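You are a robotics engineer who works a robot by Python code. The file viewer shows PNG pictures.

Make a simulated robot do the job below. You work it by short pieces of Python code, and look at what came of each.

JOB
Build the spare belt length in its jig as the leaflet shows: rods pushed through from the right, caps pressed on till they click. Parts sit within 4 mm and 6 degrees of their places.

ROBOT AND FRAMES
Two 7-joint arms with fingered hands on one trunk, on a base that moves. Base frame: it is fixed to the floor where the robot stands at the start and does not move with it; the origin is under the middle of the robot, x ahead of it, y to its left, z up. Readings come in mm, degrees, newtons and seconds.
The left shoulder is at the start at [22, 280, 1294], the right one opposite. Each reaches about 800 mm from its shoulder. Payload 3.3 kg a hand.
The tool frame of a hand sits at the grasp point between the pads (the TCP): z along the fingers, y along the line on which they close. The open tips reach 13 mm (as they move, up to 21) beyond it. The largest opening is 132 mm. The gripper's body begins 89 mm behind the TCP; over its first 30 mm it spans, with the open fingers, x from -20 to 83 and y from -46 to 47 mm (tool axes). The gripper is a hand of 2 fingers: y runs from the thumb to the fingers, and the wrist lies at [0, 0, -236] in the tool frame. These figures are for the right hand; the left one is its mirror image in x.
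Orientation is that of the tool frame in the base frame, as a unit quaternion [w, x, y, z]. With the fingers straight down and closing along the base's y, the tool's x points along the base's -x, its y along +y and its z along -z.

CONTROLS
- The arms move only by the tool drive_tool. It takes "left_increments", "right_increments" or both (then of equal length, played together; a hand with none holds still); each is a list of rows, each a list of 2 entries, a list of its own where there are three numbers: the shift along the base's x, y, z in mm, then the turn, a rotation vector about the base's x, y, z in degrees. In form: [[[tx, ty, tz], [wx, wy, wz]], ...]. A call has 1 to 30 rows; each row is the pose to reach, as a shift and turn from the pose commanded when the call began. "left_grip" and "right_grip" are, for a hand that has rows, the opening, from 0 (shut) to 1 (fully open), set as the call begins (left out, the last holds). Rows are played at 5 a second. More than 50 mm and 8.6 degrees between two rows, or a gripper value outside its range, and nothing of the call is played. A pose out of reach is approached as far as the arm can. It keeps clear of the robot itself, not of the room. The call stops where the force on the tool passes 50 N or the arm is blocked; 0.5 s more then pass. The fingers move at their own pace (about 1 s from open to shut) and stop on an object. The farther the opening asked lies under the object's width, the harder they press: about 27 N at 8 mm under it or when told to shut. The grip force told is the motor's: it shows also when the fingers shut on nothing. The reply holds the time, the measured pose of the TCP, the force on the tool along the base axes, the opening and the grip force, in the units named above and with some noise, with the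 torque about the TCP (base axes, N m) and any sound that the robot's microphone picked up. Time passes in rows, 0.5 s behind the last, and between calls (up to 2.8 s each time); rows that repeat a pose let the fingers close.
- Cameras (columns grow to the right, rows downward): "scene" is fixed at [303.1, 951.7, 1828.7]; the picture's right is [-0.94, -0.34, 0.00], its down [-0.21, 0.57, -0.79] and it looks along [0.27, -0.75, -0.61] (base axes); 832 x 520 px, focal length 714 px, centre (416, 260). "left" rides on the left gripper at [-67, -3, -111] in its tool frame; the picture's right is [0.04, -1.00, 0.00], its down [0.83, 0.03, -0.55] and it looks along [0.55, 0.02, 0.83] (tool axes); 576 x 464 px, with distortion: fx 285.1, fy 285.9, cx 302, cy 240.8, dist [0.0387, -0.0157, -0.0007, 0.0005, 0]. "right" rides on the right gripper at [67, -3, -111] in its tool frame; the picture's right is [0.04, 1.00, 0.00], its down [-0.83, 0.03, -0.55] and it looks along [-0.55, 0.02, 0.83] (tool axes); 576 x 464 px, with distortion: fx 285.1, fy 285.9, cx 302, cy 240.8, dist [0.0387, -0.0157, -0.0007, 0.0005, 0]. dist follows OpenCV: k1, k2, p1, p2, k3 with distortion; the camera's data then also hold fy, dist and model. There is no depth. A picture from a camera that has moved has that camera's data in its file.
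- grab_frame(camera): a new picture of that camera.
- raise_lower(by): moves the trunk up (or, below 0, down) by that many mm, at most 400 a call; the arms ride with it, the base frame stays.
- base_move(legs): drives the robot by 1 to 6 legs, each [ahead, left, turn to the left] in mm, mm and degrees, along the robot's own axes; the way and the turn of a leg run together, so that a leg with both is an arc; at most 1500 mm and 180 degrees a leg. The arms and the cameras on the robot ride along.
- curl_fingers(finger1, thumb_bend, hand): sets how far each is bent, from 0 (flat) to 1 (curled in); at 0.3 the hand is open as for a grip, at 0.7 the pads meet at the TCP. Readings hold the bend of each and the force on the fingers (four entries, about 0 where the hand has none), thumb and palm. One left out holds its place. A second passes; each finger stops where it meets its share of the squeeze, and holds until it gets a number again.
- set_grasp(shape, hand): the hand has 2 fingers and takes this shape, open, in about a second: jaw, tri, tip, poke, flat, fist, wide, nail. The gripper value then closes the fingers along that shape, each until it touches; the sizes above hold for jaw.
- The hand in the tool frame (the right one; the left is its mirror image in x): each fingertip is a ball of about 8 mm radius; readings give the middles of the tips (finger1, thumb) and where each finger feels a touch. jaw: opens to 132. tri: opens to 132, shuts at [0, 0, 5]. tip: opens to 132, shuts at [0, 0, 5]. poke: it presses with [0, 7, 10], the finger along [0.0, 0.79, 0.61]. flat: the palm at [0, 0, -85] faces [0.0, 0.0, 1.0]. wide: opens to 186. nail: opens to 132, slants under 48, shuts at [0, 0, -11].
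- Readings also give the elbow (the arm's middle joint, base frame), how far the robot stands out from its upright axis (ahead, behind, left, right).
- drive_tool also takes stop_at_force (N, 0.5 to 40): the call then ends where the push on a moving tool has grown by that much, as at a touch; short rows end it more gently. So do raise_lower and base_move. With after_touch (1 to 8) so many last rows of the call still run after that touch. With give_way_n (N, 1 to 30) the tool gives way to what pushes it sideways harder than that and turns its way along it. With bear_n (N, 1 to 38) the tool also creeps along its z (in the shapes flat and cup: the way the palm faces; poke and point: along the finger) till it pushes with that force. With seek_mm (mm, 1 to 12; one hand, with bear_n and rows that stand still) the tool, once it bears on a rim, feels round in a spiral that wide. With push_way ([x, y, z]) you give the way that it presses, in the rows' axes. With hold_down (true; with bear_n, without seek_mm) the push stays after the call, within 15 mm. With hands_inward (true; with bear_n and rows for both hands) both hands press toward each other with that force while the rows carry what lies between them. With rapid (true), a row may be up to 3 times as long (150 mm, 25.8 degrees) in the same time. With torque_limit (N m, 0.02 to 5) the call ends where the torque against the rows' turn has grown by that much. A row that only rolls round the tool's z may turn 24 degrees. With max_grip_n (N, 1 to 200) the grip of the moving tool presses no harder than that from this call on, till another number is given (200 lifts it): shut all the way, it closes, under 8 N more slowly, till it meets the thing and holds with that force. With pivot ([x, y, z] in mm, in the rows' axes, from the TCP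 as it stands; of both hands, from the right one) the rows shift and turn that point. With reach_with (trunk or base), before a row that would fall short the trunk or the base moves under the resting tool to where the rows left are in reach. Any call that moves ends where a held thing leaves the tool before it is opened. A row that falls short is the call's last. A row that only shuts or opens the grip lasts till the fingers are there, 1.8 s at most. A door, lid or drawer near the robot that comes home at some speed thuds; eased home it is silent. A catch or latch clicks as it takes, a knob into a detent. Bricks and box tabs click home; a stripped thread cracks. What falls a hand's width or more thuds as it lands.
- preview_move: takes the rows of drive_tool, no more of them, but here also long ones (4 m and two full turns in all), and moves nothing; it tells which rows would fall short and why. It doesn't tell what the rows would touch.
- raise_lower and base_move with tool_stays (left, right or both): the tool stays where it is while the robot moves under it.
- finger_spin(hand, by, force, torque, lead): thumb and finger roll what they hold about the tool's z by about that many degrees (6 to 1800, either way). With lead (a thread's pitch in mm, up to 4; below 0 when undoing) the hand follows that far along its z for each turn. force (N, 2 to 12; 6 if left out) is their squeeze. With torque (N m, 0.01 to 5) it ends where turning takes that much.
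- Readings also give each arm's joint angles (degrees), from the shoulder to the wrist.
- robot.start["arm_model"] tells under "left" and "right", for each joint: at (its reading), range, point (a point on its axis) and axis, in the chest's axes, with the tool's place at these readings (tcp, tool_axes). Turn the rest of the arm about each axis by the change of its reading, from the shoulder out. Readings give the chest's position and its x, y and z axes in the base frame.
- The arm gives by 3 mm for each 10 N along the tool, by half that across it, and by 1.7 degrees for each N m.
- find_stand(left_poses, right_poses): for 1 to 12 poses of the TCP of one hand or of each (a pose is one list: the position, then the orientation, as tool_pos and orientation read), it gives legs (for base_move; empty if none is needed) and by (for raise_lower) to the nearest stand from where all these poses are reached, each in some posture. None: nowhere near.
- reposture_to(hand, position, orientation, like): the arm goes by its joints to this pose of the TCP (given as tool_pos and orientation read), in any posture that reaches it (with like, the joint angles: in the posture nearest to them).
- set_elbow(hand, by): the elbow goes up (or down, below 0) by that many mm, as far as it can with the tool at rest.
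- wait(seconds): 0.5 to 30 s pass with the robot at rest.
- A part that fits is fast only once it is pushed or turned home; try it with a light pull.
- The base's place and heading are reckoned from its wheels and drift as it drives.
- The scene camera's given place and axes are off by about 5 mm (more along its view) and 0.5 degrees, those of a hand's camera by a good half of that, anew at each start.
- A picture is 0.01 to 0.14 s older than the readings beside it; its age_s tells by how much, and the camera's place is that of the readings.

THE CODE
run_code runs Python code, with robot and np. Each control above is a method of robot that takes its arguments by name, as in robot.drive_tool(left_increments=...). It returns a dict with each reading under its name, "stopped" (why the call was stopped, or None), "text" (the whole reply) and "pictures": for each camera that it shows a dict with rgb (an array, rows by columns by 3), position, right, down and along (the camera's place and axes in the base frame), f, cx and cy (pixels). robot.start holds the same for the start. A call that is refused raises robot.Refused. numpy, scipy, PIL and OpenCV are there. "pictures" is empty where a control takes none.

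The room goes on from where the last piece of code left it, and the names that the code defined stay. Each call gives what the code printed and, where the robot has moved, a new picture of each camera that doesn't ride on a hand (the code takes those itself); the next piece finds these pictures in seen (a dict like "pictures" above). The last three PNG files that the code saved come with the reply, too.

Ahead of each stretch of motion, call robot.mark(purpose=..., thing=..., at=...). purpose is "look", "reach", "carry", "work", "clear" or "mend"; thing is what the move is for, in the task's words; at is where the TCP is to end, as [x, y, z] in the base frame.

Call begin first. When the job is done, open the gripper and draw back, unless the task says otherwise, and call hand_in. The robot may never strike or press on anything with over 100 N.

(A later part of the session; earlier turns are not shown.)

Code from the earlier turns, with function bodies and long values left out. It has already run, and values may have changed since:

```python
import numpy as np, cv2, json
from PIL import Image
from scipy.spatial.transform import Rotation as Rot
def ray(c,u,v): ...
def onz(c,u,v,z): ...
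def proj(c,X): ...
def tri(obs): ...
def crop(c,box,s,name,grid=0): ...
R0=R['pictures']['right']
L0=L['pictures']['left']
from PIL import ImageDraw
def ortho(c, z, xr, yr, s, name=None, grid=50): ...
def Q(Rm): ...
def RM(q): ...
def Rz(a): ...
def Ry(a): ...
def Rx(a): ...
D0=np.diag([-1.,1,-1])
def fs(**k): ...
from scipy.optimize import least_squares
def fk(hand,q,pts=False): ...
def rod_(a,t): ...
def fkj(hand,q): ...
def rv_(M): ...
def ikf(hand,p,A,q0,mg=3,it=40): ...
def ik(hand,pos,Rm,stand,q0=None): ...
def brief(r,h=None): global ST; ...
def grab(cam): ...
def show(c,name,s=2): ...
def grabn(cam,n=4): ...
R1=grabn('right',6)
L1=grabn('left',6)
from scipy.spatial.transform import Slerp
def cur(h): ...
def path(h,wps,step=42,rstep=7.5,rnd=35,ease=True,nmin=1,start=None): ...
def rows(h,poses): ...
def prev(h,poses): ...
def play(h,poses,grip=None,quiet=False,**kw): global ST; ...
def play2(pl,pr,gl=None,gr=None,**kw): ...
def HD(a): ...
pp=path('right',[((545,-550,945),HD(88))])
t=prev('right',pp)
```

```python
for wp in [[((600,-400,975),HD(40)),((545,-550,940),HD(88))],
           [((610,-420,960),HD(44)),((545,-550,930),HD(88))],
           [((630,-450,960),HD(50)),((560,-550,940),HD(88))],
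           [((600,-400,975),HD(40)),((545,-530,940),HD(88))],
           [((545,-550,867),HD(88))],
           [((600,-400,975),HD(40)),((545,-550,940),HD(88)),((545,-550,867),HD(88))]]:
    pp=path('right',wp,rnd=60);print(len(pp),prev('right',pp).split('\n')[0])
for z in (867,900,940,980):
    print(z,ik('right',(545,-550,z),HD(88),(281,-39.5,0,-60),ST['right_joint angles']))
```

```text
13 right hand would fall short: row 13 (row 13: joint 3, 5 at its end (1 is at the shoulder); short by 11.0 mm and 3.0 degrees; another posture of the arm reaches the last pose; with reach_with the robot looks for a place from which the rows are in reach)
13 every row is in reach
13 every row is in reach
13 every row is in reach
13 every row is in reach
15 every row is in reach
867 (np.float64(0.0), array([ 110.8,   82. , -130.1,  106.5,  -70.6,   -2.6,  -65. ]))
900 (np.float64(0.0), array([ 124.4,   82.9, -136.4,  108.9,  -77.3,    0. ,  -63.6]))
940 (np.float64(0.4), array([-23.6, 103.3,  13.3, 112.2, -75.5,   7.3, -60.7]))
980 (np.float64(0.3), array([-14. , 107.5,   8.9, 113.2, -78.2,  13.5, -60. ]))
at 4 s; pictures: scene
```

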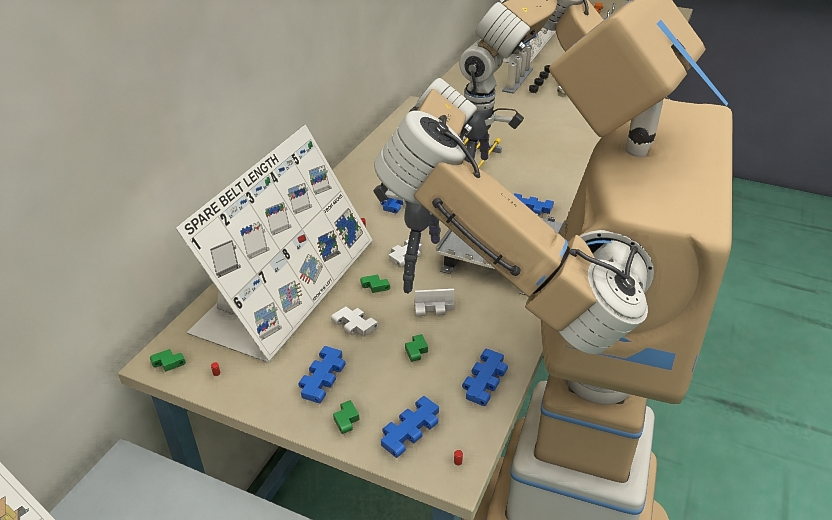

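```python
pp=path('right',[((615,-430,975),HD(46)),((550,-546,934),HD(88))],rnd=80)
t=prev('right',pp);print(len(pp),t)
if 'every row' in t:
    robot.mark(purpose='reach',thing='blue belt module beside the jig',at=[545,-550,867])
    play('right',pp,grip=65/132)
    print(ST['right_fingertips'],ST['right_bend'])
    R2=grabn('right',5);show(R2,'a.png',2.4)
```

```text
13 every row is in reach
right fingertips at the last pose, as now bent (base frame): [[476.0, -542.0, 929.0], [624.0, -547.0, 929.0]]
stopped=None t=7.4 base=[280.6, -39.4, -0.0]
 right: pos=[549.9, -545.0, 932.5] q=[0.002, -0.695, 0.719, 0.001] F=[-0.2, 0.6, 0.3] M=[-0.01, 0.01, 0.01] w=64.2 gf=0.0 j=[137.1, 83.7, -138.7, 113.4, -85.4, 3.1, -60.3]
[[-0.3, 39.8, 5.4], [-0.7, -40.5, 4.4]] [0.51, 0.51]
at 7 s; pictures: scene, a.png
```

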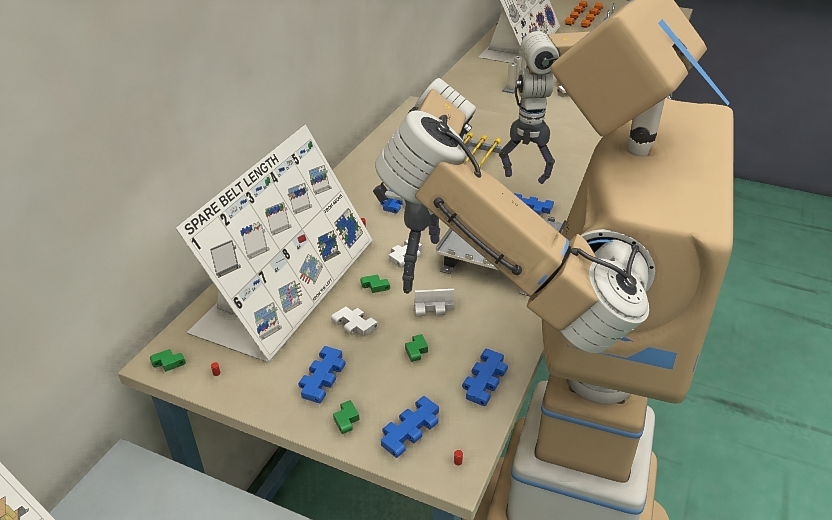

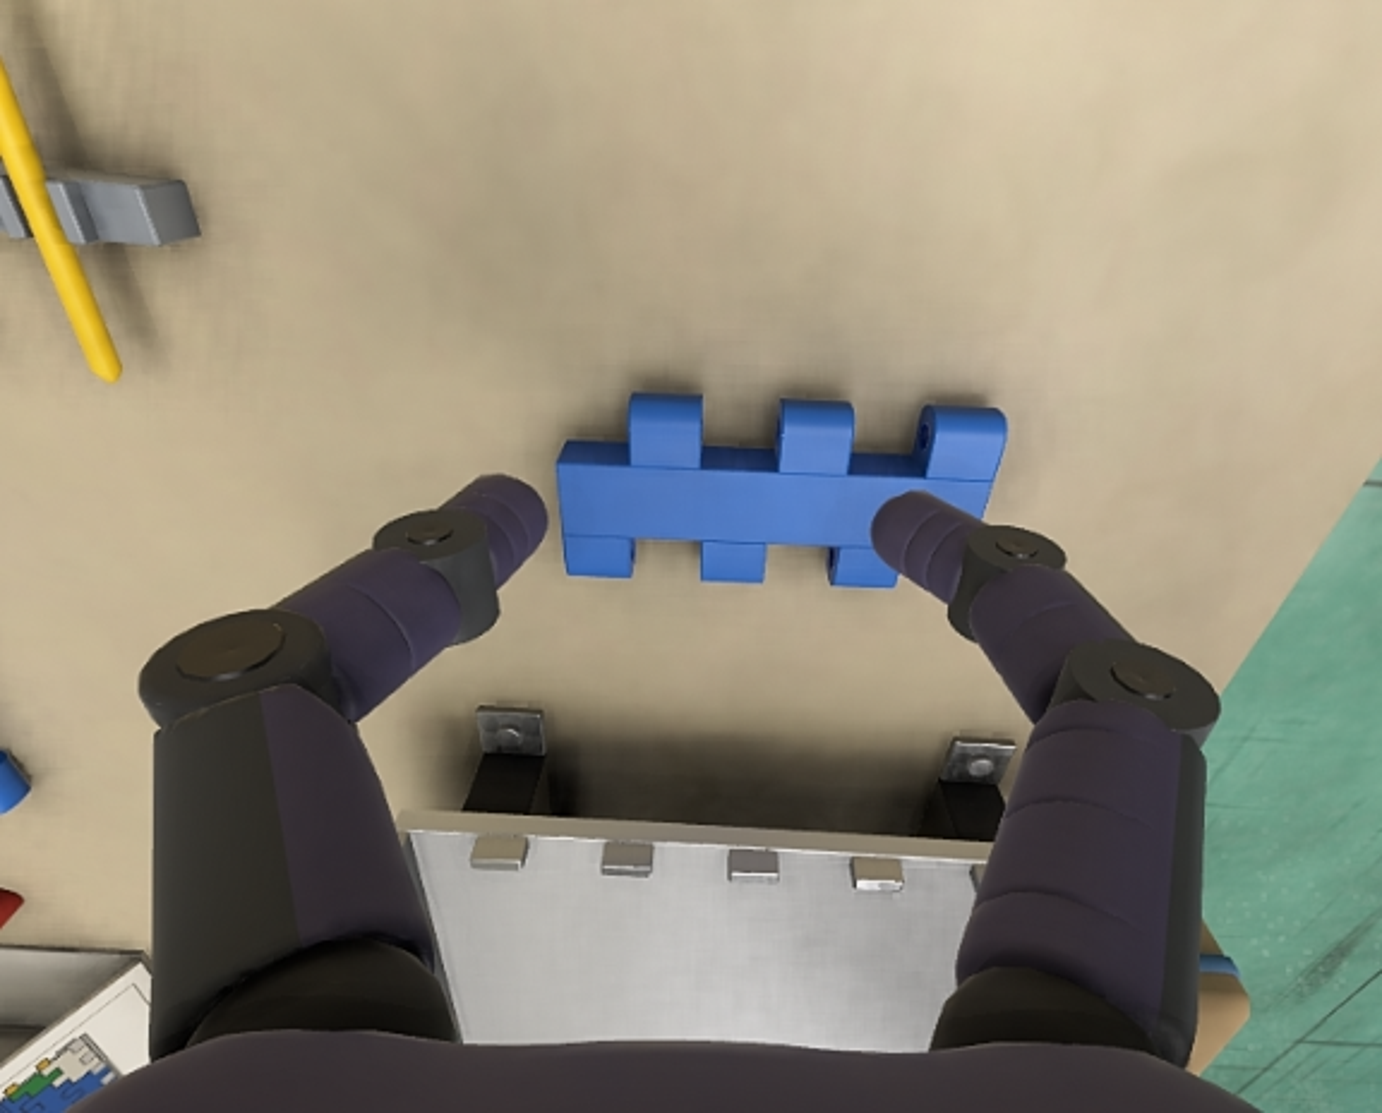

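```python
CT={'right':dict(position=np.array([67,-3,-111.]),right=np.array([.04,1,0]),down=np.array([-.83,.03,-.55]),along=np.array([-.55,.02,.83])),
    'left':dict(position=np.array([-67,-3,-111.]),right=np.array([.04,-1,0]),down=np.array([.83,.03,-.55]),along=np.array([.55,.02,.83]))}
def camtool(c,h):
    p,Rm=cur(h);d=dict(c);d['position']=Rm.T@(c['position']-p)
    for k in('right','down','along'):d[k]=Rm.T@c[k]
    return d
ct=camtool(R2,'right');print({k:np.round(ct[k],4).tolist() for k in('position','right','down','along')})
def onx(c,u,v,x):
    o,d=ray(c,u,v);return o+d*(x-o[0])/d[0]
for n,(u,v),xs in [('th dist',(430,533),(9,11,13)),('th mid',(230,648),(11,13,15)),('f dist',(1018,545),(8,10,12)),('f mid',(1143,677),(10,12,14))]:
    print(n,[onx(ct,u/2.4-.5,v/2.4-.5,x) for x in xs])
for n,(u,v),xs in [('th dist',(224,441),(9,11,13)),('th mid',(192,545),(11,13,15)),('f dist',(940,467),(8,10,12)),('f mid',(972,572),(10,12,14))]:
    print('open',n,[onx(ct,u/2-.5,v/2-.5,x) for x in xs])
im=Image.fromarray(R2['rgb']).crop((130,150,470,290)).resize((1360,560),Image.BICUBIC);d=ImageDraw.Draw(im)
def sph(d,c,X,r,off,s,col='red'):
    X=np.array(X,float);a=X-c['position'];D=np.linalg.norm(a);a/=D;e1=np.cross(a,[0,0,1.]);e1/=np.linalg.norm(e1);e2=np.cross(a,e1)
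    t=np.linspace(0,2*np.pi,40);uv=(proj(c,X+r*(np.outer(np.cos(t),e1)+np.outer(np.sin(t),e2)))-off+.5)*s
    d.line([tuple(x) for x in uv],fill=col)
for tp in ST['right_fingertips']: sph(d,ct,tp,8.2,np.array([130,150]),4)
im.save('a.png')
crop(seen['scene'],(480,100,580,200),10,'b.png')
crop(R2,(225,155,430,255),7,'c.png',10)
```

```text
{'position': [66.8024, -2.0328, -110.8834], 'right': [0.0384, 0.9993, -0.0011], 'down': [-0.8329, 0.0315, -0.5527], 'along': [-0.5523, 0.0222, 0.8334]}
th dist [array([  9. , -48.2, -12.8]), array([ 11. , -46.6, -16.2]), array([ 13. , -45. , -19.6])]
th mid [array([ 11. , -60. , -45.2]), array([ 13. , -58. , -47.6]), array([ 15. , -55.9, -49.9])]
f dist [array([ 8. , 50.7, -8.7]), array([ 10. ,  48.9, -12.2]), array([ 12. ,  47.1, -15.6])]
f mid [array([ 10. ,  53.1, -44.6]), array([ 12. ,  51.2, -46.9]), array([ 14. ,  49.2, -49.3])]
open th dist [array([  9. , -73.3, -13.4]), array([ 11. , -70.9, -16.8]), array([ 13. , -68.4, -20.2])]
open th mid [array([ 11. , -59.4, -46.3]), array([ 13. , -57.3, -48.6]), array([ 15. , -55.2, -51. ])]
open f dist [array([  8. ,  67.6, -12.7]), array([ 10. ,  65.3, -16.1]), array([ 12. ,  62.9, -19.4])]
open f mid [array([ 10. ,  55.2, -46.2]), array([ 12. ,  53.2, -48.5]), array([ 14. ,  51.1, -50.8])]
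at 7 s; pictures: a.png, b.png, c.png
```

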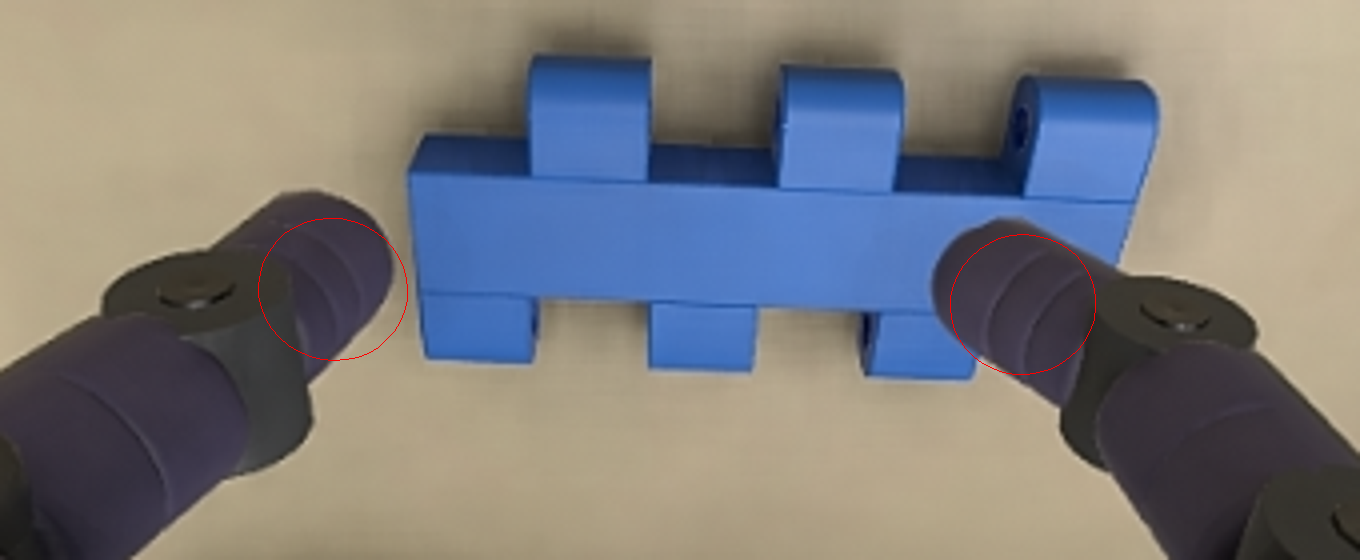

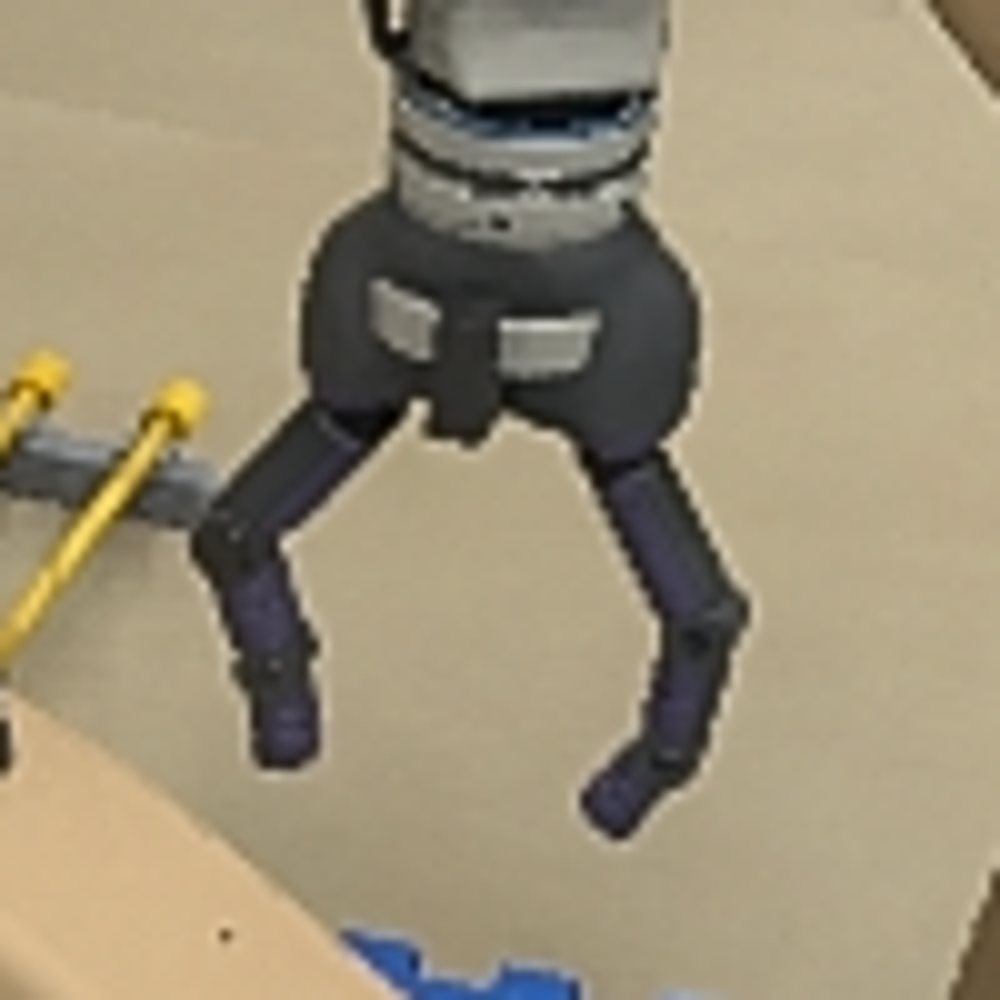

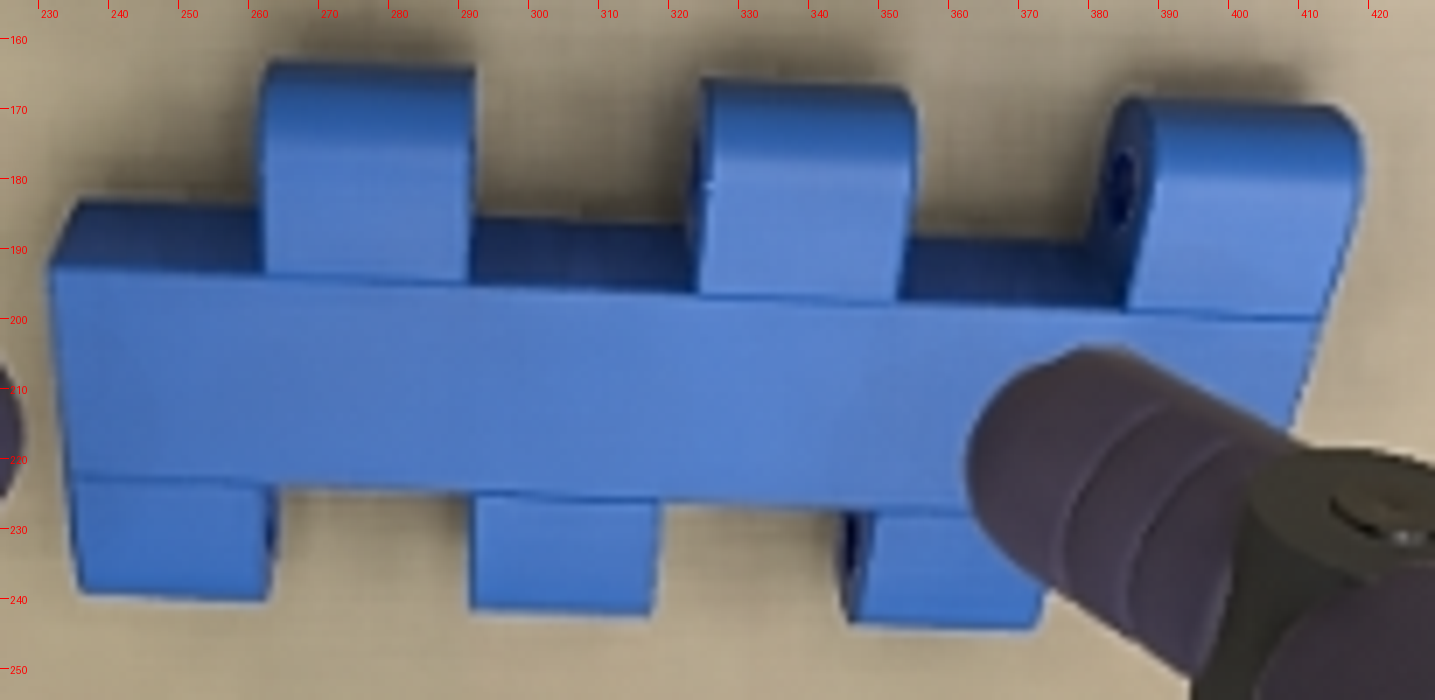

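```python
src=r'''
from scipy.ndimage import map_coordinates, gaussian_filter
DIM=dict(w=20.2,wk=19.2,s=11.5,p=40.6,r=8.0,h=16.0,ft=4.4,fh=31.0)
JD=dict(p=40.6,vin=102.5,tw=5.5,tl=16.,th=7.,uin=110.,rw=5.,rh=8.,bw=104.5,rl=107.)
CAL={'left':np.zeros(6),'right':np.zeros(6)}
def fixcam(c,cal):
    Rc=np.stack([c['right'],c['down'],c['along']],1)
    U,_,Vt=np.linalg.svd(Rc);Rc=U@Vt
    d=dict(c);d['position']=c['position']+Rc@cal[:3];R2_=Rc@Rot.from_rotvec(np.radians(cal[3:])).as_matrix()
    d['right'],d['down'],d['along']=R2_.T;return d
def seg(a,b,n):
    a=np.array(a,float);b=np.array(b,float);t=((np.arange(n)+.5)/n*.8+.1)[:,None];d=(b-a)/np.linalg.norm(b-a)
    return a+(b-a)*t,np.tile(d,(n,1))
def mod_edges(n,D,eye,flight=False):
    w,wk,s,p,r,h=[D[k] for k in('w','wk','s','p','r','h')];Lh=(n-1)*w/2+wk/2;E=[]
    for k in range(n):
        sg=-1 if k%2==0 else 1;v=((n-1)/2-k)*w
        for z in(h,0): E.append(seg((-sg*s,v-wk/2,z),(-sg*s,v+wk/2,z),5))
        for e in(-1,1):
            ve=v+e*wk/2
            for z in(h,0):E.append(seg((sg*s,ve,z),(sg*p/2,ve,z),3))
            a=np.radians(np.linspace(-80,80,7))
            E.append((np.stack([sg*(p/2+r*np.cos(a)),np.full(7,ve),h/2+h/2*np.sin(a)],1),np.stack([-sg*np.sin(a),0*a,np.cos(a)],1)))
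        du=eye[0]-sg*p/2;dz=eye[2]-h/2;ph=np.arctan2(dz,du);da=np.arccos(r/np.hypot(du,dz))
        a=ph-sg*da
        q=(sg*p/2+r*np.cos(a),h/2+h/2*np.sin(a))
        E.append(seg((q[0],v-wk/2,q[1]),(q[0],v+wk/2,q[1]),5))
    for e in(-1,1):
        for z in(h,0):E.append(seg((-s,e*Lh,z),(s,e*Lh,z),6))
        E.append(seg((e*s,e*Lh,0),(e*s,e*Lh,h),3))
    if flight:
        t=D['ft']/2;H=h+D['fh']
        for e in(-1,1):
            E.append(seg((e*t,-Lh,H),(e*t,Lh,H),3*n));E.append(seg((-t,e*Lh,H),(t,e*Lh,H),2))
            for f in(-1,1):E.append(seg((f*t,e*Lh,h),(f*t,e*Lh,H),5))
    return np.vstack([e[0] for e in E]),np.vstack([e[1] for e in E])
def mod_inside(X,n,D,flight=False,m=.25):
    w,wk,s,p,r,h=[D[k] for k in('w','wk','s','p','r','h')];Lh=(n-1)*w/2+wk/2
    u,v,z=X[...,0],X[...,1],X[...,2]
    zin=(z>m)&(z<h-m);ins=(abs(u)<s-m)&(abs(v)<Lh-m)&zin
    k=np.round((n-1)/2-v/w);vk=((n-1)/2-k)*w;sg=np.where(k%2==0,-1,1);uu=u*sg
    ins|=(k>=0)&(k<n)&(abs(v-vk)<wk/2-m)&(((uu>0)&(uu<p/2)&zin)|(np.hypot(uu-p/2,z-h/2)<r-m))
    if flight: ins|=(abs(u)<D['ft']/2-m)&(abs(v)<Lh-m)&(z>m)&(z<h+D['fh']-m)
    return ins
def jig_boxes(J):
    B=[]
    for i in range(5):
        u=(2-i)*J['p']
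        for e in(-1,1):B.append((u-J['tl']/2,u+J['tl']/2,*sorted((e*J['vin'],e*(J['vin']+J['tw']))),0,J['th']))
    for e in(-1,1):B.append((*sorted((e*J['uin'],e*(J['uin']+J['rw']))),-J['rl'],J['rl'],0,J['rh']))
    return B
def jig_edges(J):
    E=[]
    for i,(a,b,c,d,e,f) in enumerate(jig_boxes(J)):
        nu,nv=((4,2) if i<10 else (2,24))
        for z in(e,f):
            for v in(c,d):E.append(seg((a,v,z),(b,v,z),nu))
            for u in(a,b):E.append(seg((u,c,z),(u,d,z),nv))
    for e in(-1,1):
        for i in range(4):
            u=(1.5-i)*J['p'];E.append(seg((u-10,e*J['bw'],0),(u+10,e*J['bw'],0),4))
    return np.vstack([e[0] for e in E]),np.vstack([e[1] for e in E])
def jig_inside(X,J,m=.25):
    u,v,z=X[...,0],X[...,1],X[...,2];ins=(abs(u)<J['uin'])&(abs(v)<J['bw']-m)&(z<-m)&(z>-5)
    for a,b,c,d,e,f in jig_boxes(J): ins|=(u>a+m)&(u<b-m)&(v>c+m)&(v<d-m)&(z>e-m)&(z<f-m)
    return ins
def pose_R(q): # x,y,z,yaw,(roll about u, pitch about v)
    Rm=Rz(q[3])
    if len(q)>4:Rm=Rm@Rx(q[4])@Ry(q[5])
    return Rm
def obj_edges(o,c,D=None,J=None,q=None):
    q=o['q'] if q is None else q;Rm=pose_R(q);t=np.array(q[:3])
    if o['n']==0:X,T=jig_edges(J or JD)
    else:X,T=mod_edges(o['n'],D or DIM,Rm.T@(c['position']-t),o.get('fl',False))
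    return X@Rm.T+t,T@Rm.T
def obj_inside(o,X):
    Y=(X-np.array(o['q'][:3]))@pose_R(o['q'])
    return jig_inside(Y,JD) if o['n']==0 else mod_inside(Y,o['n'],DIM,o.get('fl',False))
def finger_block(c,X):
    if 'tool' not in c:return np.zeros(len(X),bool)
    p,Rm,tips=c['tool'];out=np.zeros(len(X),bool);o=Rm.T@(c['position']-p);Y=(X-p)@Rm
    d=Y-o;Ln=np.linalg.norm(d,axis=1);d=d/Ln[:,None]
    for tp in tips:
        sg=np.sign(tp[1]);y=abs(tp[1]);ch=[np.array(tp,float),np.array([0,sg*(y*.62+23.5),-13.]),np.array([0,sg*55,-47.]),np.array([0,sg*28,-92.])];rr=[10.5,14,18,20]
        for i in range(3):
            for s in np.linspace(0,1,8):
                C=ch[i]+(ch[i+1]-ch[i])*s;R_=rr[i]+(rr[i+1]-rr[i])*s;t=np.clip(d@(C-o),0,Ln)
                out|=np.linalg.norm(o+d*t[:,None]-C,axis=1)<R_
    return out
def visible(c,X,objs):
    d=c['position']-X;d/=np.linalg.norm(d,axis=1)[:,None];ts=np.r_[np.arange(.8,12,.7),np.arange(12,70,1.5)]
    Y=X[:,None]+d[:,None]*ts[None,:,None];hid=np.zeros(len(X),bool)
    for o in objs:hid|=obj_inside(o,Y).any(1)
    uv=proj(c,X);H,W=c['rgb'].shape[:2]
    ok=(uv[:,0]>4)&(uv[:,0]<W-5)&(uv[:,1]>4)&(uv[:,1]<(H-5 if W>600 else 425))&((X-c['position'])@c['along']>20)
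    return ok&~hid&~finger_block(c,X)
def measure(c,X,T,rng,thr=5):
    if 'sm' not in c:c['sm']=[gaussian_filter(c['rgb'][...,k].astype(float),.6) for k in range(3)]
    uv=proj(c,X);t=proj(c,X+.2*T)-uv;tn=np.linalg.norm(t,axis=1);t/=tn[:,None]+1e-9;nr=np.stack([-t[:,1],t[:,0]],1)
    s=np.arange(-rng-1,rng+1.01,.25);G=0
    for k in range(3):
        v=0
        for a in(-1,0,1):
            Pp=uv[:,None]+nr[:,None]*s[None,:,None]+a*.7*t[:,None]
            v=v+map_coordinates(c['sm'][k],[Pp[...,1],Pp[...,0]],order=1,mode='nearest')/3
        G=G+(v[:,4:]-v[:,:-4])**2
    G=np.sqrt(G/3);s=s[2:-2];pk=np.zeros_like(G,bool);pk[:,1:-1]=(G[:,1:-1]>=G[:,2:])&(G[:,1:-1]>G[:,:-2])
    sc=G*pk*np.exp(-.5*(s/(rng*.7))**2);j=np.clip(sc.argmax(1),1,len(s)-2);i=np.arange(len(X))
    g0,g1,g2=G[i,j-1],G[i,j],G[i,j+1];off=s[j]+.25*np.clip(.5*(g0-g2)/(g0-2*g1+g2-1e-9),-1,1)
    ok=(g1>thr)&pk[i,j]&(tn>.04)
    return uv+nr*off[:,None],nr,ok,np.minimum(g1/15,1)
def fit(c,o,others=(),free=(0,1,3),rngs=(8,5,3,2,1.5),thr=5,verbose=True):
    free=list(free);o['q']=np.array(o['q'],float)
    for rng in rngs:
        X,T=obj_edges(o,c);vis=visible(c,X,[o]+list(others));m,nr,ok,w=measure(c,X,T,rng,thr);ok&=vis
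        if ok.sum()<8:print('too few edges');return o
        def f(x):
            q=o['q'].copy();q[free]=x;return (((proj(c,obj_edges(o,c,q=q)[0])-m)*nr).sum(1)*w)[ok]
        s=least_squares(f,o['q'][free],loss='cauchy',f_scale=max(rng/4,.35));o['q'][free]=s.x
    o['fit']=(int(ok.sum()),int(vis.sum()),round(float(np.median(abs(s.fun))),2))
    if verbose:print(o.get('name',''),np.round(o['q'],2).tolist(),'edges/vis/med',o['fit'])
    return o
def overlay(c,objs,name,s=5,box=None,mg=15,only=None):
    U=[]
    for o in (only or objs):
        X,T=obj_edges(o,c);v=visible(c,X,objs);U.append((proj(c,X-.9*T)[v],proj(c,X+.9*T)[v]))
    A=np.vstack([u[0] for u in U]);H,W=c['rgb'].shape[:2]
    if box is None:box=(max(int(A[:,0].min())-mg,0),max(int(A[:,1].min())-mg,0),min(int(A[:,0].max())+mg,W),min(int(A[:,1].max())+mg,H))
    s=min(s,1400/(box[2]-box[0]),1100/(box[3]-box[1]));sz=(int((box[2]-box[0])*s),int((box[3]-box[1])*s))
    im=Image.fromarray(c['rgb']).crop(box).resize(sz,Image.BICUBIC);d=ImageDraw.Draw(im);sx=np.array(sz)/[box[2]-box[0],box[3]-box[1]]
    for a,b in U:
        for x,y in zip(a,b):d.line([tuple((x-box[:2]+.5)*sx),tuple((y-box[:2]+.5)*sx)],fill=(255,0,0))
    im.save(name)
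def look(h,n=4):
    c=grabn(h,n);p,Rm=cur(h);c['tool']=(p,Rm,np.array(ST[h+'_fingertips']));c['hand']=h;c['base']=ST['robot x, y, heading'];return c
def C(c):return fixcam(c,CAL[c['hand']])
'''
exec(src);open('vis.py','w').write(src)
R2['tool']=(*cur('right'),np.array(ST['right_fingertips']));R2['hand']='right'
op=np.array([[0,74,5],[0,-74.5,5]])
R1['tool']=(np.array([609.9,-285.2,1078.7]),D0,op);R1['hand']='right'
R0['tool']=(np.array([327.8,-244.7,1137.4]),D0,op);R0['hand']='right'
L1['tool']=(np.array([625.4,.6,1050.4]),D0,op);L1['hand']='left'
B4=dict(name='B4',n=6,q=[535,-529,851.6,88.]);fit(R2,B4,rngs=(12,8,5,3,2))
fit(R2,B4,free=(0,1,2,3));overlay(R2,[B4],'a.png',7)
JIG=dict(name='jig',n=0,q=[545.5,-314,901,-4.6]);fit(R1,JIG,rngs=(5,3,2));overlay(R1,[JIG],'b.png')
j2=dict(name='jig',n=0,q=JIG['q'].copy());fit(R2,j2,rngs=(5,3,2));overlay(R2,[j2],'c.png')
```

```text
B4 [535.62, -523.05, 851.6, 87.53] edges/vis/med (116, 183, 0.46)
B4 [535.9, -520.93, 855.41, 87.79] edges/vis/med (176, 181, 0.33)
jig [546.48, -314.55, 901.0, -4.63] edges/vis/med (201, 217, 0.4)
jig [547.7, -315.05, 901.0, -4.91] edges/vis/med (41, 77, 0.37)
at 7 s; pictures: a.png, b.png, c.png
```

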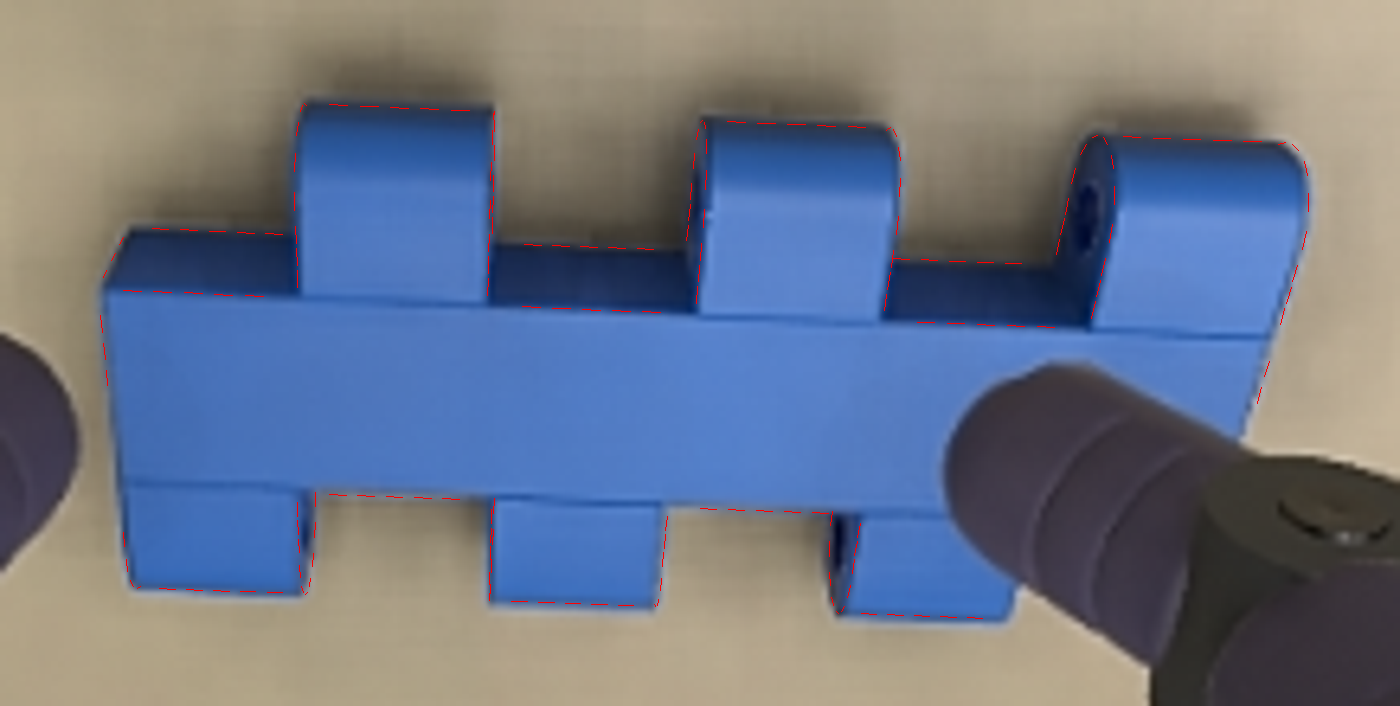

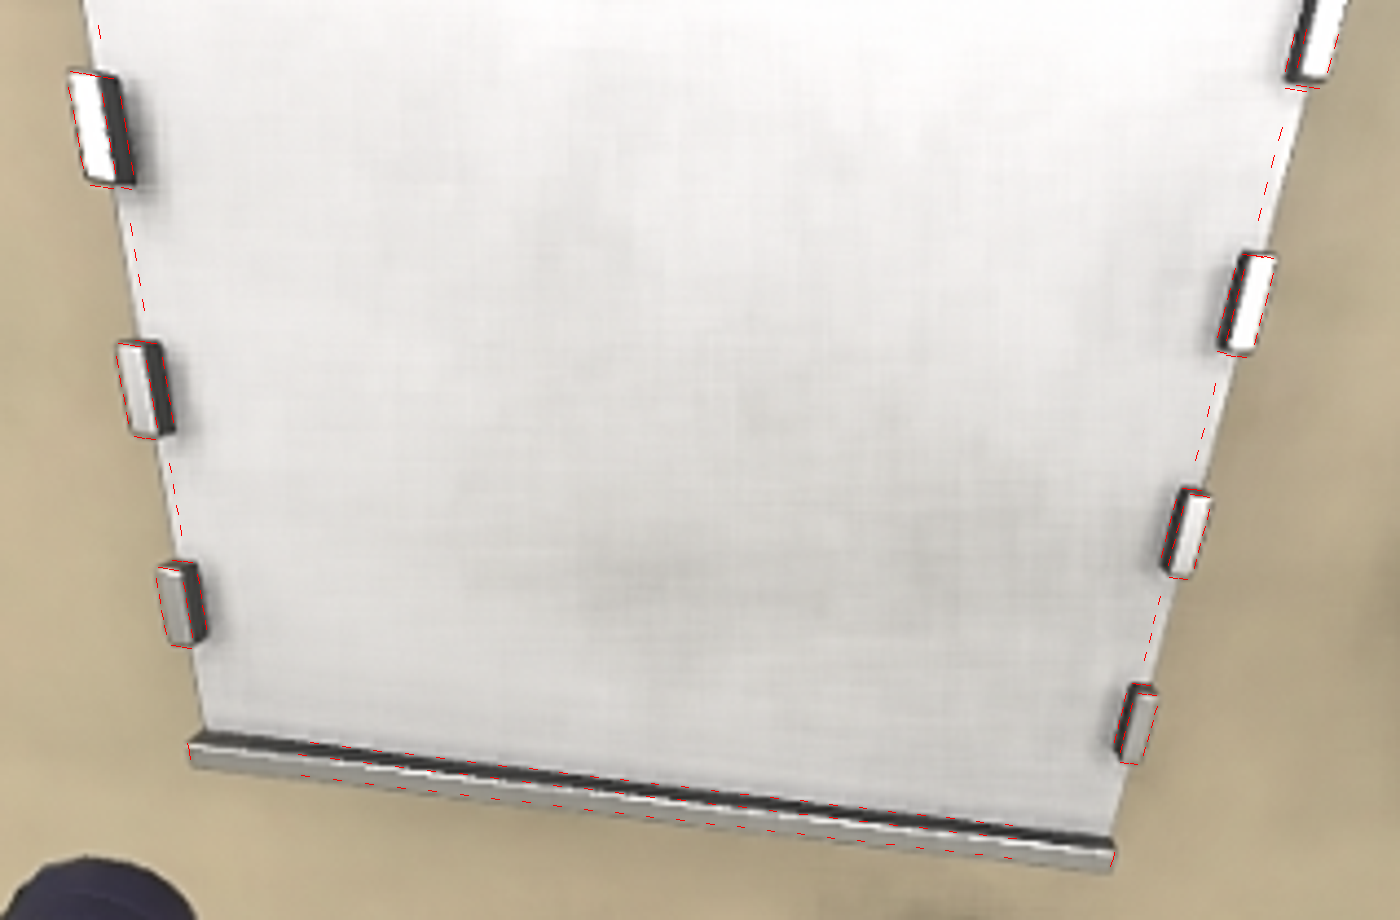

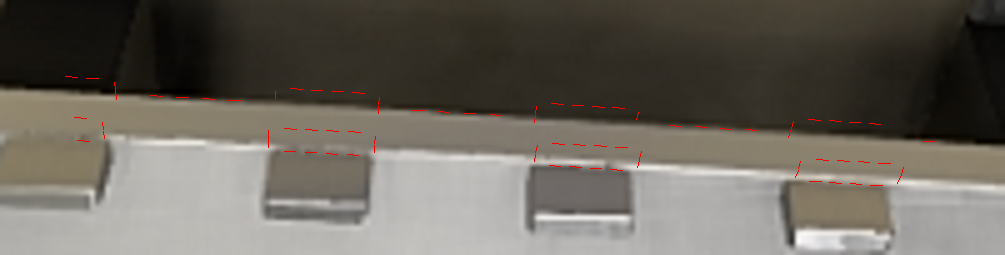

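```python
src2=r'''
def tip_edges(c,rad):
    p,Rm,tips=c['tool'];XX=[];TT=[]
    for tp in tips:
        sg=np.sign(tp[1]);y=abs(tp[1]);X=p+Rm@np.array([0,tp[1],5.]);j=p+Rm@np.array([0,sg*(y*.62+23.5),-13.])
        a=X-c['position'];D=np.linalg.norm(a);a/=D;e1=(X-j)-a*((X-j)@a);e1/=np.linalg.norm(e1);e2=np.cross(a,e1)
        t=np.radians(np.linspace(-75,75,15));k=np.sqrt(1-(rad/D)**2)
        XX.append(X-a*rad*rad/D+rad*k*(np.outer(np.cos(t),e1)+np.outer(np.sin(t),e2)));TT.append(np.outer(-np.sin(t),e1)+np.outer(np.cos(t),e2))
    return np.vstack(XX),np.vstack(TT)
G=dict(zt=852.,zj=901.,rad=8.4)
def noisy(c,e):
    # error of the reported tool pose (shift, turn about the TCP; base axes)
    p,Rm,tips=c['tool'];dR=Rot.from_rotvec(np.radians(e[3:])).as_matrix();d=dict(c)
    d['position']=p+e[:3]+dR@(c['position']-p)
    for k in('right','down','along'):d[k]=dR@c[k]
    d['tool']=(p+e[:3],dR@Rm,tips);return d
def bundle(pics,objs,sees,dims=(),jd=(),gs=('zt','zj','rad'),hands=('left','right'),rngs=(4,3,2,1.5),sig={},tips=True):
    for c in pics:
        c.setdefault('e',np.zeros(6))
        if 'sm' not in c:c['sm']=[gaussian_filter(c['rgb'][...,k].astype(float),.6) for k in range(3)]
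    def pack():return np.r_[np.concatenate([CAL[h] for h in hands]+[np.zeros(0)]),[DIM[k] for k in dims],[JD[k] for k in jd],[G[k] for k in gs],np.concatenate([np.array(o['q'],float)[[0,1,3]] for o in objs]),np.concatenate([c['e'] for c in pics])]
    def unpack(x):
        i=0
        for h in hands:CAL[h]=x[i:i+6].copy();i+=6
        for k in dims:DIM[k]=x[i];i+=1
        if 'h' in dims:DIM['r']=DIM['h']/2
        for k in jd:JD[k]=x[i];i+=1
        for k in gs:G[k]=x[i];i+=1
        for o in objs:o['q']=np.array([x[i],x[i+1],G['zj'] if (o['n']==0 or o.get('jig')) else G['zt'],x[i+2]]);i+=3
        for c in pics:c['e']=x[i:i+6].copy();i+=6
    x=pack();unpack(x)
    for rng in rngs:
        M=[]
        for ic,c in enumerate(pics):
            cc=noisy(C(c),c['e'])
            for o in sees[ic]:
                X,T=obj_edges(o,cc);vis=visible(cc,X,sees[ic]);m,nr,ok,w=measure(cc,X,T,rng);ok&=vis;M.append((ic,o,m[ok],nr[ok],ok,w[ok]))
            if tips and not c.get('notips'):
                X,T=tip_edges(cc,G['rad']);m,nr,ok,w=measure(cc,X,T,rng+1);M.append((ic,None,m[ok],nr[ok],ok,w[ok]*.8))
        def f(x,parts=False):
            unpack(x);cs=[noisy(C(c),c['e']) for c in pics];r=[]
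            for ic,o,m,nr,ok,w in M:
                X=(obj_edges(o,cs[ic])[0] if o is not None else tip_edges(cs[ic],G['rad'])[0])[ok]
                r.append(((proj(cs[ic],X)-m)*nr).sum(1)*w)
            if parts:return r
            r=np.concatenate(r);sc=max(rng/4,.35);r=np.sign(r)*np.sqrt(np.log1p((r/sc)**2))*.5
            return np.r_[r,np.concatenate([c['e']/sig.get(i,np.array([.5,.5,.5,.12,.12,.12])) for i,c in enumerate(pics)]),np.concatenate([CAL[h]/[3,3,3,.5,.5,.5] for h in hands]+[np.zeros(0)])]
        s=least_squares(f,x,max_nfev=8,x_scale='jac',diff_step=None);x=s.x;unpack(x)
    for (ic,o,*_),r in zip(M,f(x,True)):print(ic,o['name'] if o else 'tips',len(r),round(float(np.median(abs(r))),2) if len(r) else None,end=' | ')
    print();print({h:np.round(CAL[h],2).tolist() for h in hands});print({k:round(float(v),2) for k,v in DIM.items()});print({k:round(float(v),2) for k,v in JD.items()});print({k:round(float(v),2) for k,v in G.items()})
    for o in objs:print(o['name'],np.round(o['q'],2).tolist())
    for c in pics:print(np.round(c['e'],2).tolist())
'''
exec(src2)
JD['bw']=107.5
R2['tool']=(R2['tool'][0],R2['tool'][1],np.array([[0,39.9,5],[0,-40.6,5]]))
op[:]=[[0,73.8,5],[0,-74.6,5]]
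# first guess of the mounts from the fingertips
for h,cs in (('right',[R1,R2]),('left',[L1])):
    CAL[h]=np.zeros(6)
    for rng in (9,6,3,2):
        M=[measure(C(c),*tip_edges(C(c),8.4),rng) for c in cs]
        def f(x): return np.r_[np.concatenate([(((proj(fixcam(c,x),tip_edges(fixcam(c,x),8.4)[0])-m)*nr).sum(1)*w)[ok] for c,(m,nr,ok,w) in zip(cs,M)]),x/[3,3,3,.3,.3,.3]]
        s=least_squares(f,CAL[h],loss='soft_l1',f_scale=.5);CAL[h]=s.x
    print(h,np.round(CAL[h],2).tolist(),np.median(abs(s.fun)))
ims=[]
for c in (R1,R2,L1):
    cc=C(c);X,T=tip_edges(cc,8.4);uv=proj(cc,X)
    for part in (uv[:15],uv[15:]):
        m=part.mean(0).astype(int);box=(m[0]-35,m[1]-35,m[0]+35,m[1]+35);im=Image.fromarray(c['rgb']).crop(box).resize((420,420),Image.BICUBIC);d=ImageDraw.Draw(im)
        for u in (part-box[:2]+.5)*6:d.ellipse([u[0]-1.5,u[1]-1.5,u[0]+1.5,u[1]+1.5],fill='red')
        ims.append(np.array(im))
Image.fromarray(np.vstack([np.hstack(ims[0::2]),np.hstack(ims[1::2])])).save('a.png')
fit(C(R2),B4,free=(0,1,2,3))
```

```text
right [2.13, 3.04, -3.8, 0.01, 0.12, -0.07] 0.6736068443273553
left [0.15, 1.16, 2.68, -0.02, -0.03, 0.23] 0.2327505298460288
B4 [533.37, -520.59, 860.29, 87.9] edges/vis/med (177, 182, 0.33)
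at 7 s; pictures: a.png
```

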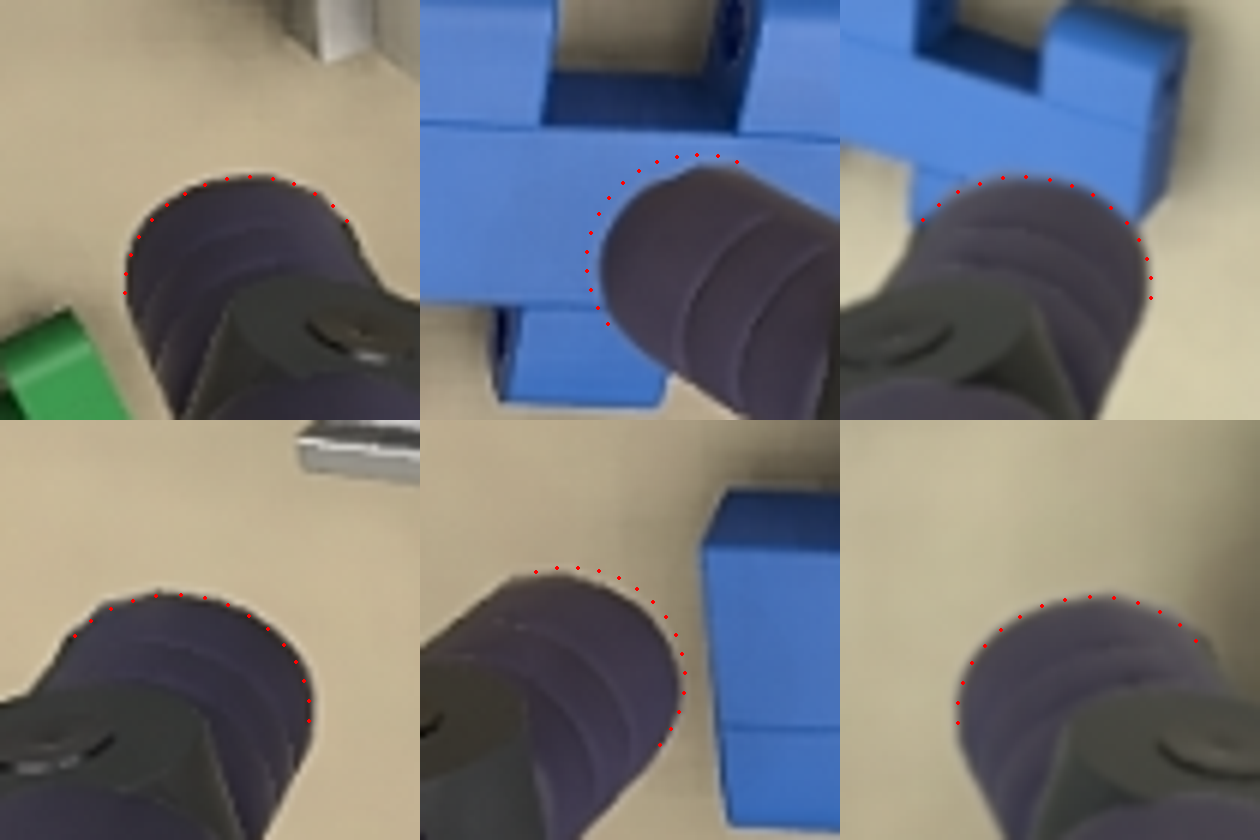

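```python
g=robot.grab_frame(camera='right');print(g.keys())
np.set_printoptions(precision=4,suppress=True)
for i in range(3):
    g=robot.grab_frame(camera='right')['pictures']['right'];print(g['position'],g['right'],g['along'])
r=robot.preview_move(right_increments=[[[0,0,0],[0,0,0]]]);print(r.keys());print(r['text'])
g=robot.grab_frame(camera='right')['pictures']['right'];print(g['position'],g['right'],g['along'])
print(R2['position'],ST['right_tool_pos'],ST['right_orientation'])
g=robot.grab_frame(camera='left')['pictures']['left'];print(g['position'],g['right'],g['along']);print(L1['position'],ST['left_tool_pos'],ST['left_orientation'])
print(ST['chest position'],ST['chest axes'])
np.set_printoptions(precision=2,suppress=True)
```

```text
dict_keys(['stopped', 'text', 'taken', 'pictures'])
[ 549.5 -612.3 1043.1] [-1.     -0.0045 -0.0004] [-0.0022  0.5562 -0.8311]
[ 549.5 -612.3 1043.1] [-1.     -0.0045 -0.0004] [-0.0022  0.5562 -0.8311]
[ 549.5 -612.3 1043.1] [-1.     -0.0045 -0.0004] [-0.0022  0.5562 -0.8311]
dict_keys(['stopped', 'text', 'every row is in reach', 'right fingertips at the last pose, as now bent (base frame)', 'pictures'])
every row is in reach
right fingertips at the last pose, as now bent (base frame): [[510.0, -543.0, 929.0], [591.0, -546.0, 929.0]]
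[ 549.5 -612.3 1043.1] [-1.     -0.0045 -0.0004] [-0.0022  0.5562 -0.8311]
[ 549.5 -612.3 1043.1] [549.9, -545.0, 932.5] [0.002, -0.695, 0.719, 0.001]
[ 693.8   -4.1 1161.4] [-0.0429 -0.999  -0.0017] [-0.5549  0.0253 -0.8316]
[ 693.9   -3.3 1161.8] [626.9, -0.6, 1049.8] [-0.001, 0.001, 1.0, 0.001]
[290.1, -42.3, 1232.8] [[0.9998, -0.0004, -0.0195], [0.0004, 1.0, 0.0023], [0.0194, -0.0023, 0.9998]]
at 7 s; pictures: scene
```

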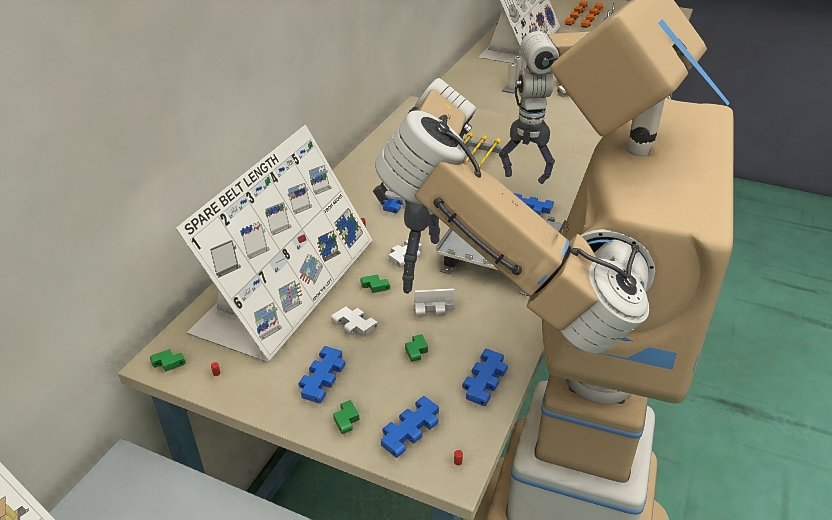

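```python
def orth(M):
    U,_,Vt=np.linalg.svd(M);return U@Vt
MT={'right':(np.array([66.8,-2.8,-111.]),orth(np.array([[.0393,.9992,0],[-.8325,.0327,-.553],[-.5526,.0217,.8332]]).T)),
    'left':(np.array([-66.8,-2.8,-111.]),orth(np.array([[.0393,-.9992,0],[.8325,.0327,-.553],[.5526,.0217,.8332]]).T))}
def tool_of(c,h):
    Rc=orth(np.stack([c['right'],c['down'],c['along']],1));Rm=Rc@MT[h][1].T
    return c['position']-Rm@MT[h][0],Rm
_cur={}
def cur(h):
    if _cur.get(h,(None,))[0] is not ST:
        _cur[h]=(ST,tool_of(robot.grab_frame(camera=h)['pictures'][h],h))
    return _cur[h][1]
def look(h,n=4):
    c=grabn(h,n);p,Rm=tool_of(c,h);c['tool']=(p,Rm,np.array(ST[h+'_fingertips']));c['hand']=h;c['base']=ST['robot x, y, heading'];return c
L0['hand']='left';L0['tool']=(0,0,op)
for c in (R0,R1,R2,L0,L1):
    c['tool']=(*tool_of(c,c['hand']),c['tool'][2]);print(c['tool'][0],Q(c['tool'][1]))
for h,cs in (('right',[R1,R2]),('left',[L1])):
    CAL[h]=np.zeros(6)
    for rng in (9,6,3,2):
        M=[measure(C(c),*tip_edges(C(c),8.4),rng) for c in cs]
        def f(x): return np.r_[np.concatenate([(((proj(fixcam(c,x),tip_edges(fixcam(c,x),8.4)[0])-m)*nr).sum(1)*w)[ok] for c,(m,nr,ok,w) in zip(cs,M)]),x/[3,3,3,.3,.3,.3]]
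        s=least_squares(f,CAL[h],loss='soft_l1',f_scale=.5);CAL[h]=s.x
    print(h,np.round(CAL[h],2).tolist(),np.median(abs(s.fun)))
fit(C(R2),B4,free=(0,1,2,3))
b=dict(B4);fit(C(R1),b,free=(0,1,2,3))
WF=dict(name='WF',n=4,fl=True,q=[632,-94,853,-66]);fit(C(R1),WF,free=(0,1,2,3));b=dict(WF);fit(C(L1),b,free=(0,1,2,3))
B3=dict(name='B3',n=6,q=[478,68,853,-6]);fit(C(L1),B3,free=(0,1,2,3))
G3=dict(name='G3',n=2,q=[625,37,853,-52]);fit(C(L1),G3,free=(0,1,2,3))
W2=dict(name='W2',n=4,q=[750,-241,853,-27]);fit(C(R1),W2,free=(0,1,2,3))
fit(C(R1),JIG,free=(0,1,2,3),rngs=(5,3,2))
j2=dict(JIG);fit(C(R0),j2,free=(0,1,2,3),rngs=(5,3,2))
overlay(C(L1),[b,B3,G3],'a.png');overlay(C(R2),[JIG],'b.png');overlay(C(R0),[j2],'c.png')
```

```text
[ 329.24 -244.13 1136.82] [0.00017530049606703912, -9.822399093431065e-05, 0.9999999494501748, 0.0002464171902220104]
[ 610.05 -284.64 1075.91] [0.0007299744268768654, -0.0015784325052142637, 0.9999964002264689, 0.0020433360629990367]
[ 549.07 -545.02  932.35] [0.0014565767907500555, -0.6947101793095414, 0.7192872293960432, 0.0012356275821168734]
[ 345.27   38.93 1109.96] [0.0003068474692430274, 0.0011176704704339998, 0.9999990098702729, 0.0007980700620859492]
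[ 627.25   -0.01 1050.72] [0.0006069673330167778, 0.0022033352772715094, 0.999997002929026, 0.0008780872838318945]
right [1.94, 1.71, -1.39, -0.03, 0.43, -0.13] 0.39701817596890204
left [0.47, -0.16, 1.36, 0.0, -0.02, 0.41] 0.20694381581345878
B4 [532.5, -520.34, 857.69, 88.05] edges/vis/med (181, 185, 0.32)
B4 [536.19, -522.92, 853.34, 88.09] edges/vis/med (106, 110, 0.23)
WF [631.4, -90.54, 855.11, -65.6] edges/vis/med (147, 166, 0.2)
WF [631.38, -94.23, 854.91, -66.71] edges/vis/med (163, 188, 0.2)
B3 [481.88, 65.49, 855.5, -9.0] edges/vis/med (185, 198, 0.19)
G3 [625.63, 36.27, 858.23, -52.39] edges/vis/med (80, 85, 0.16)
W2 [748.84, -236.46, 855.05, -27.91] edges/vis/med (136, 147, 0.1)
jig [547.37, -310.94, 902.61, -4.32] edges/vis/med (213, 217, 0.4)
jig [549.73, -308.58, 902.62, -4.55] edges/vis/med (333, 334, 0.35)
at 7 s; pictures: a.png, b.png, c.png
```

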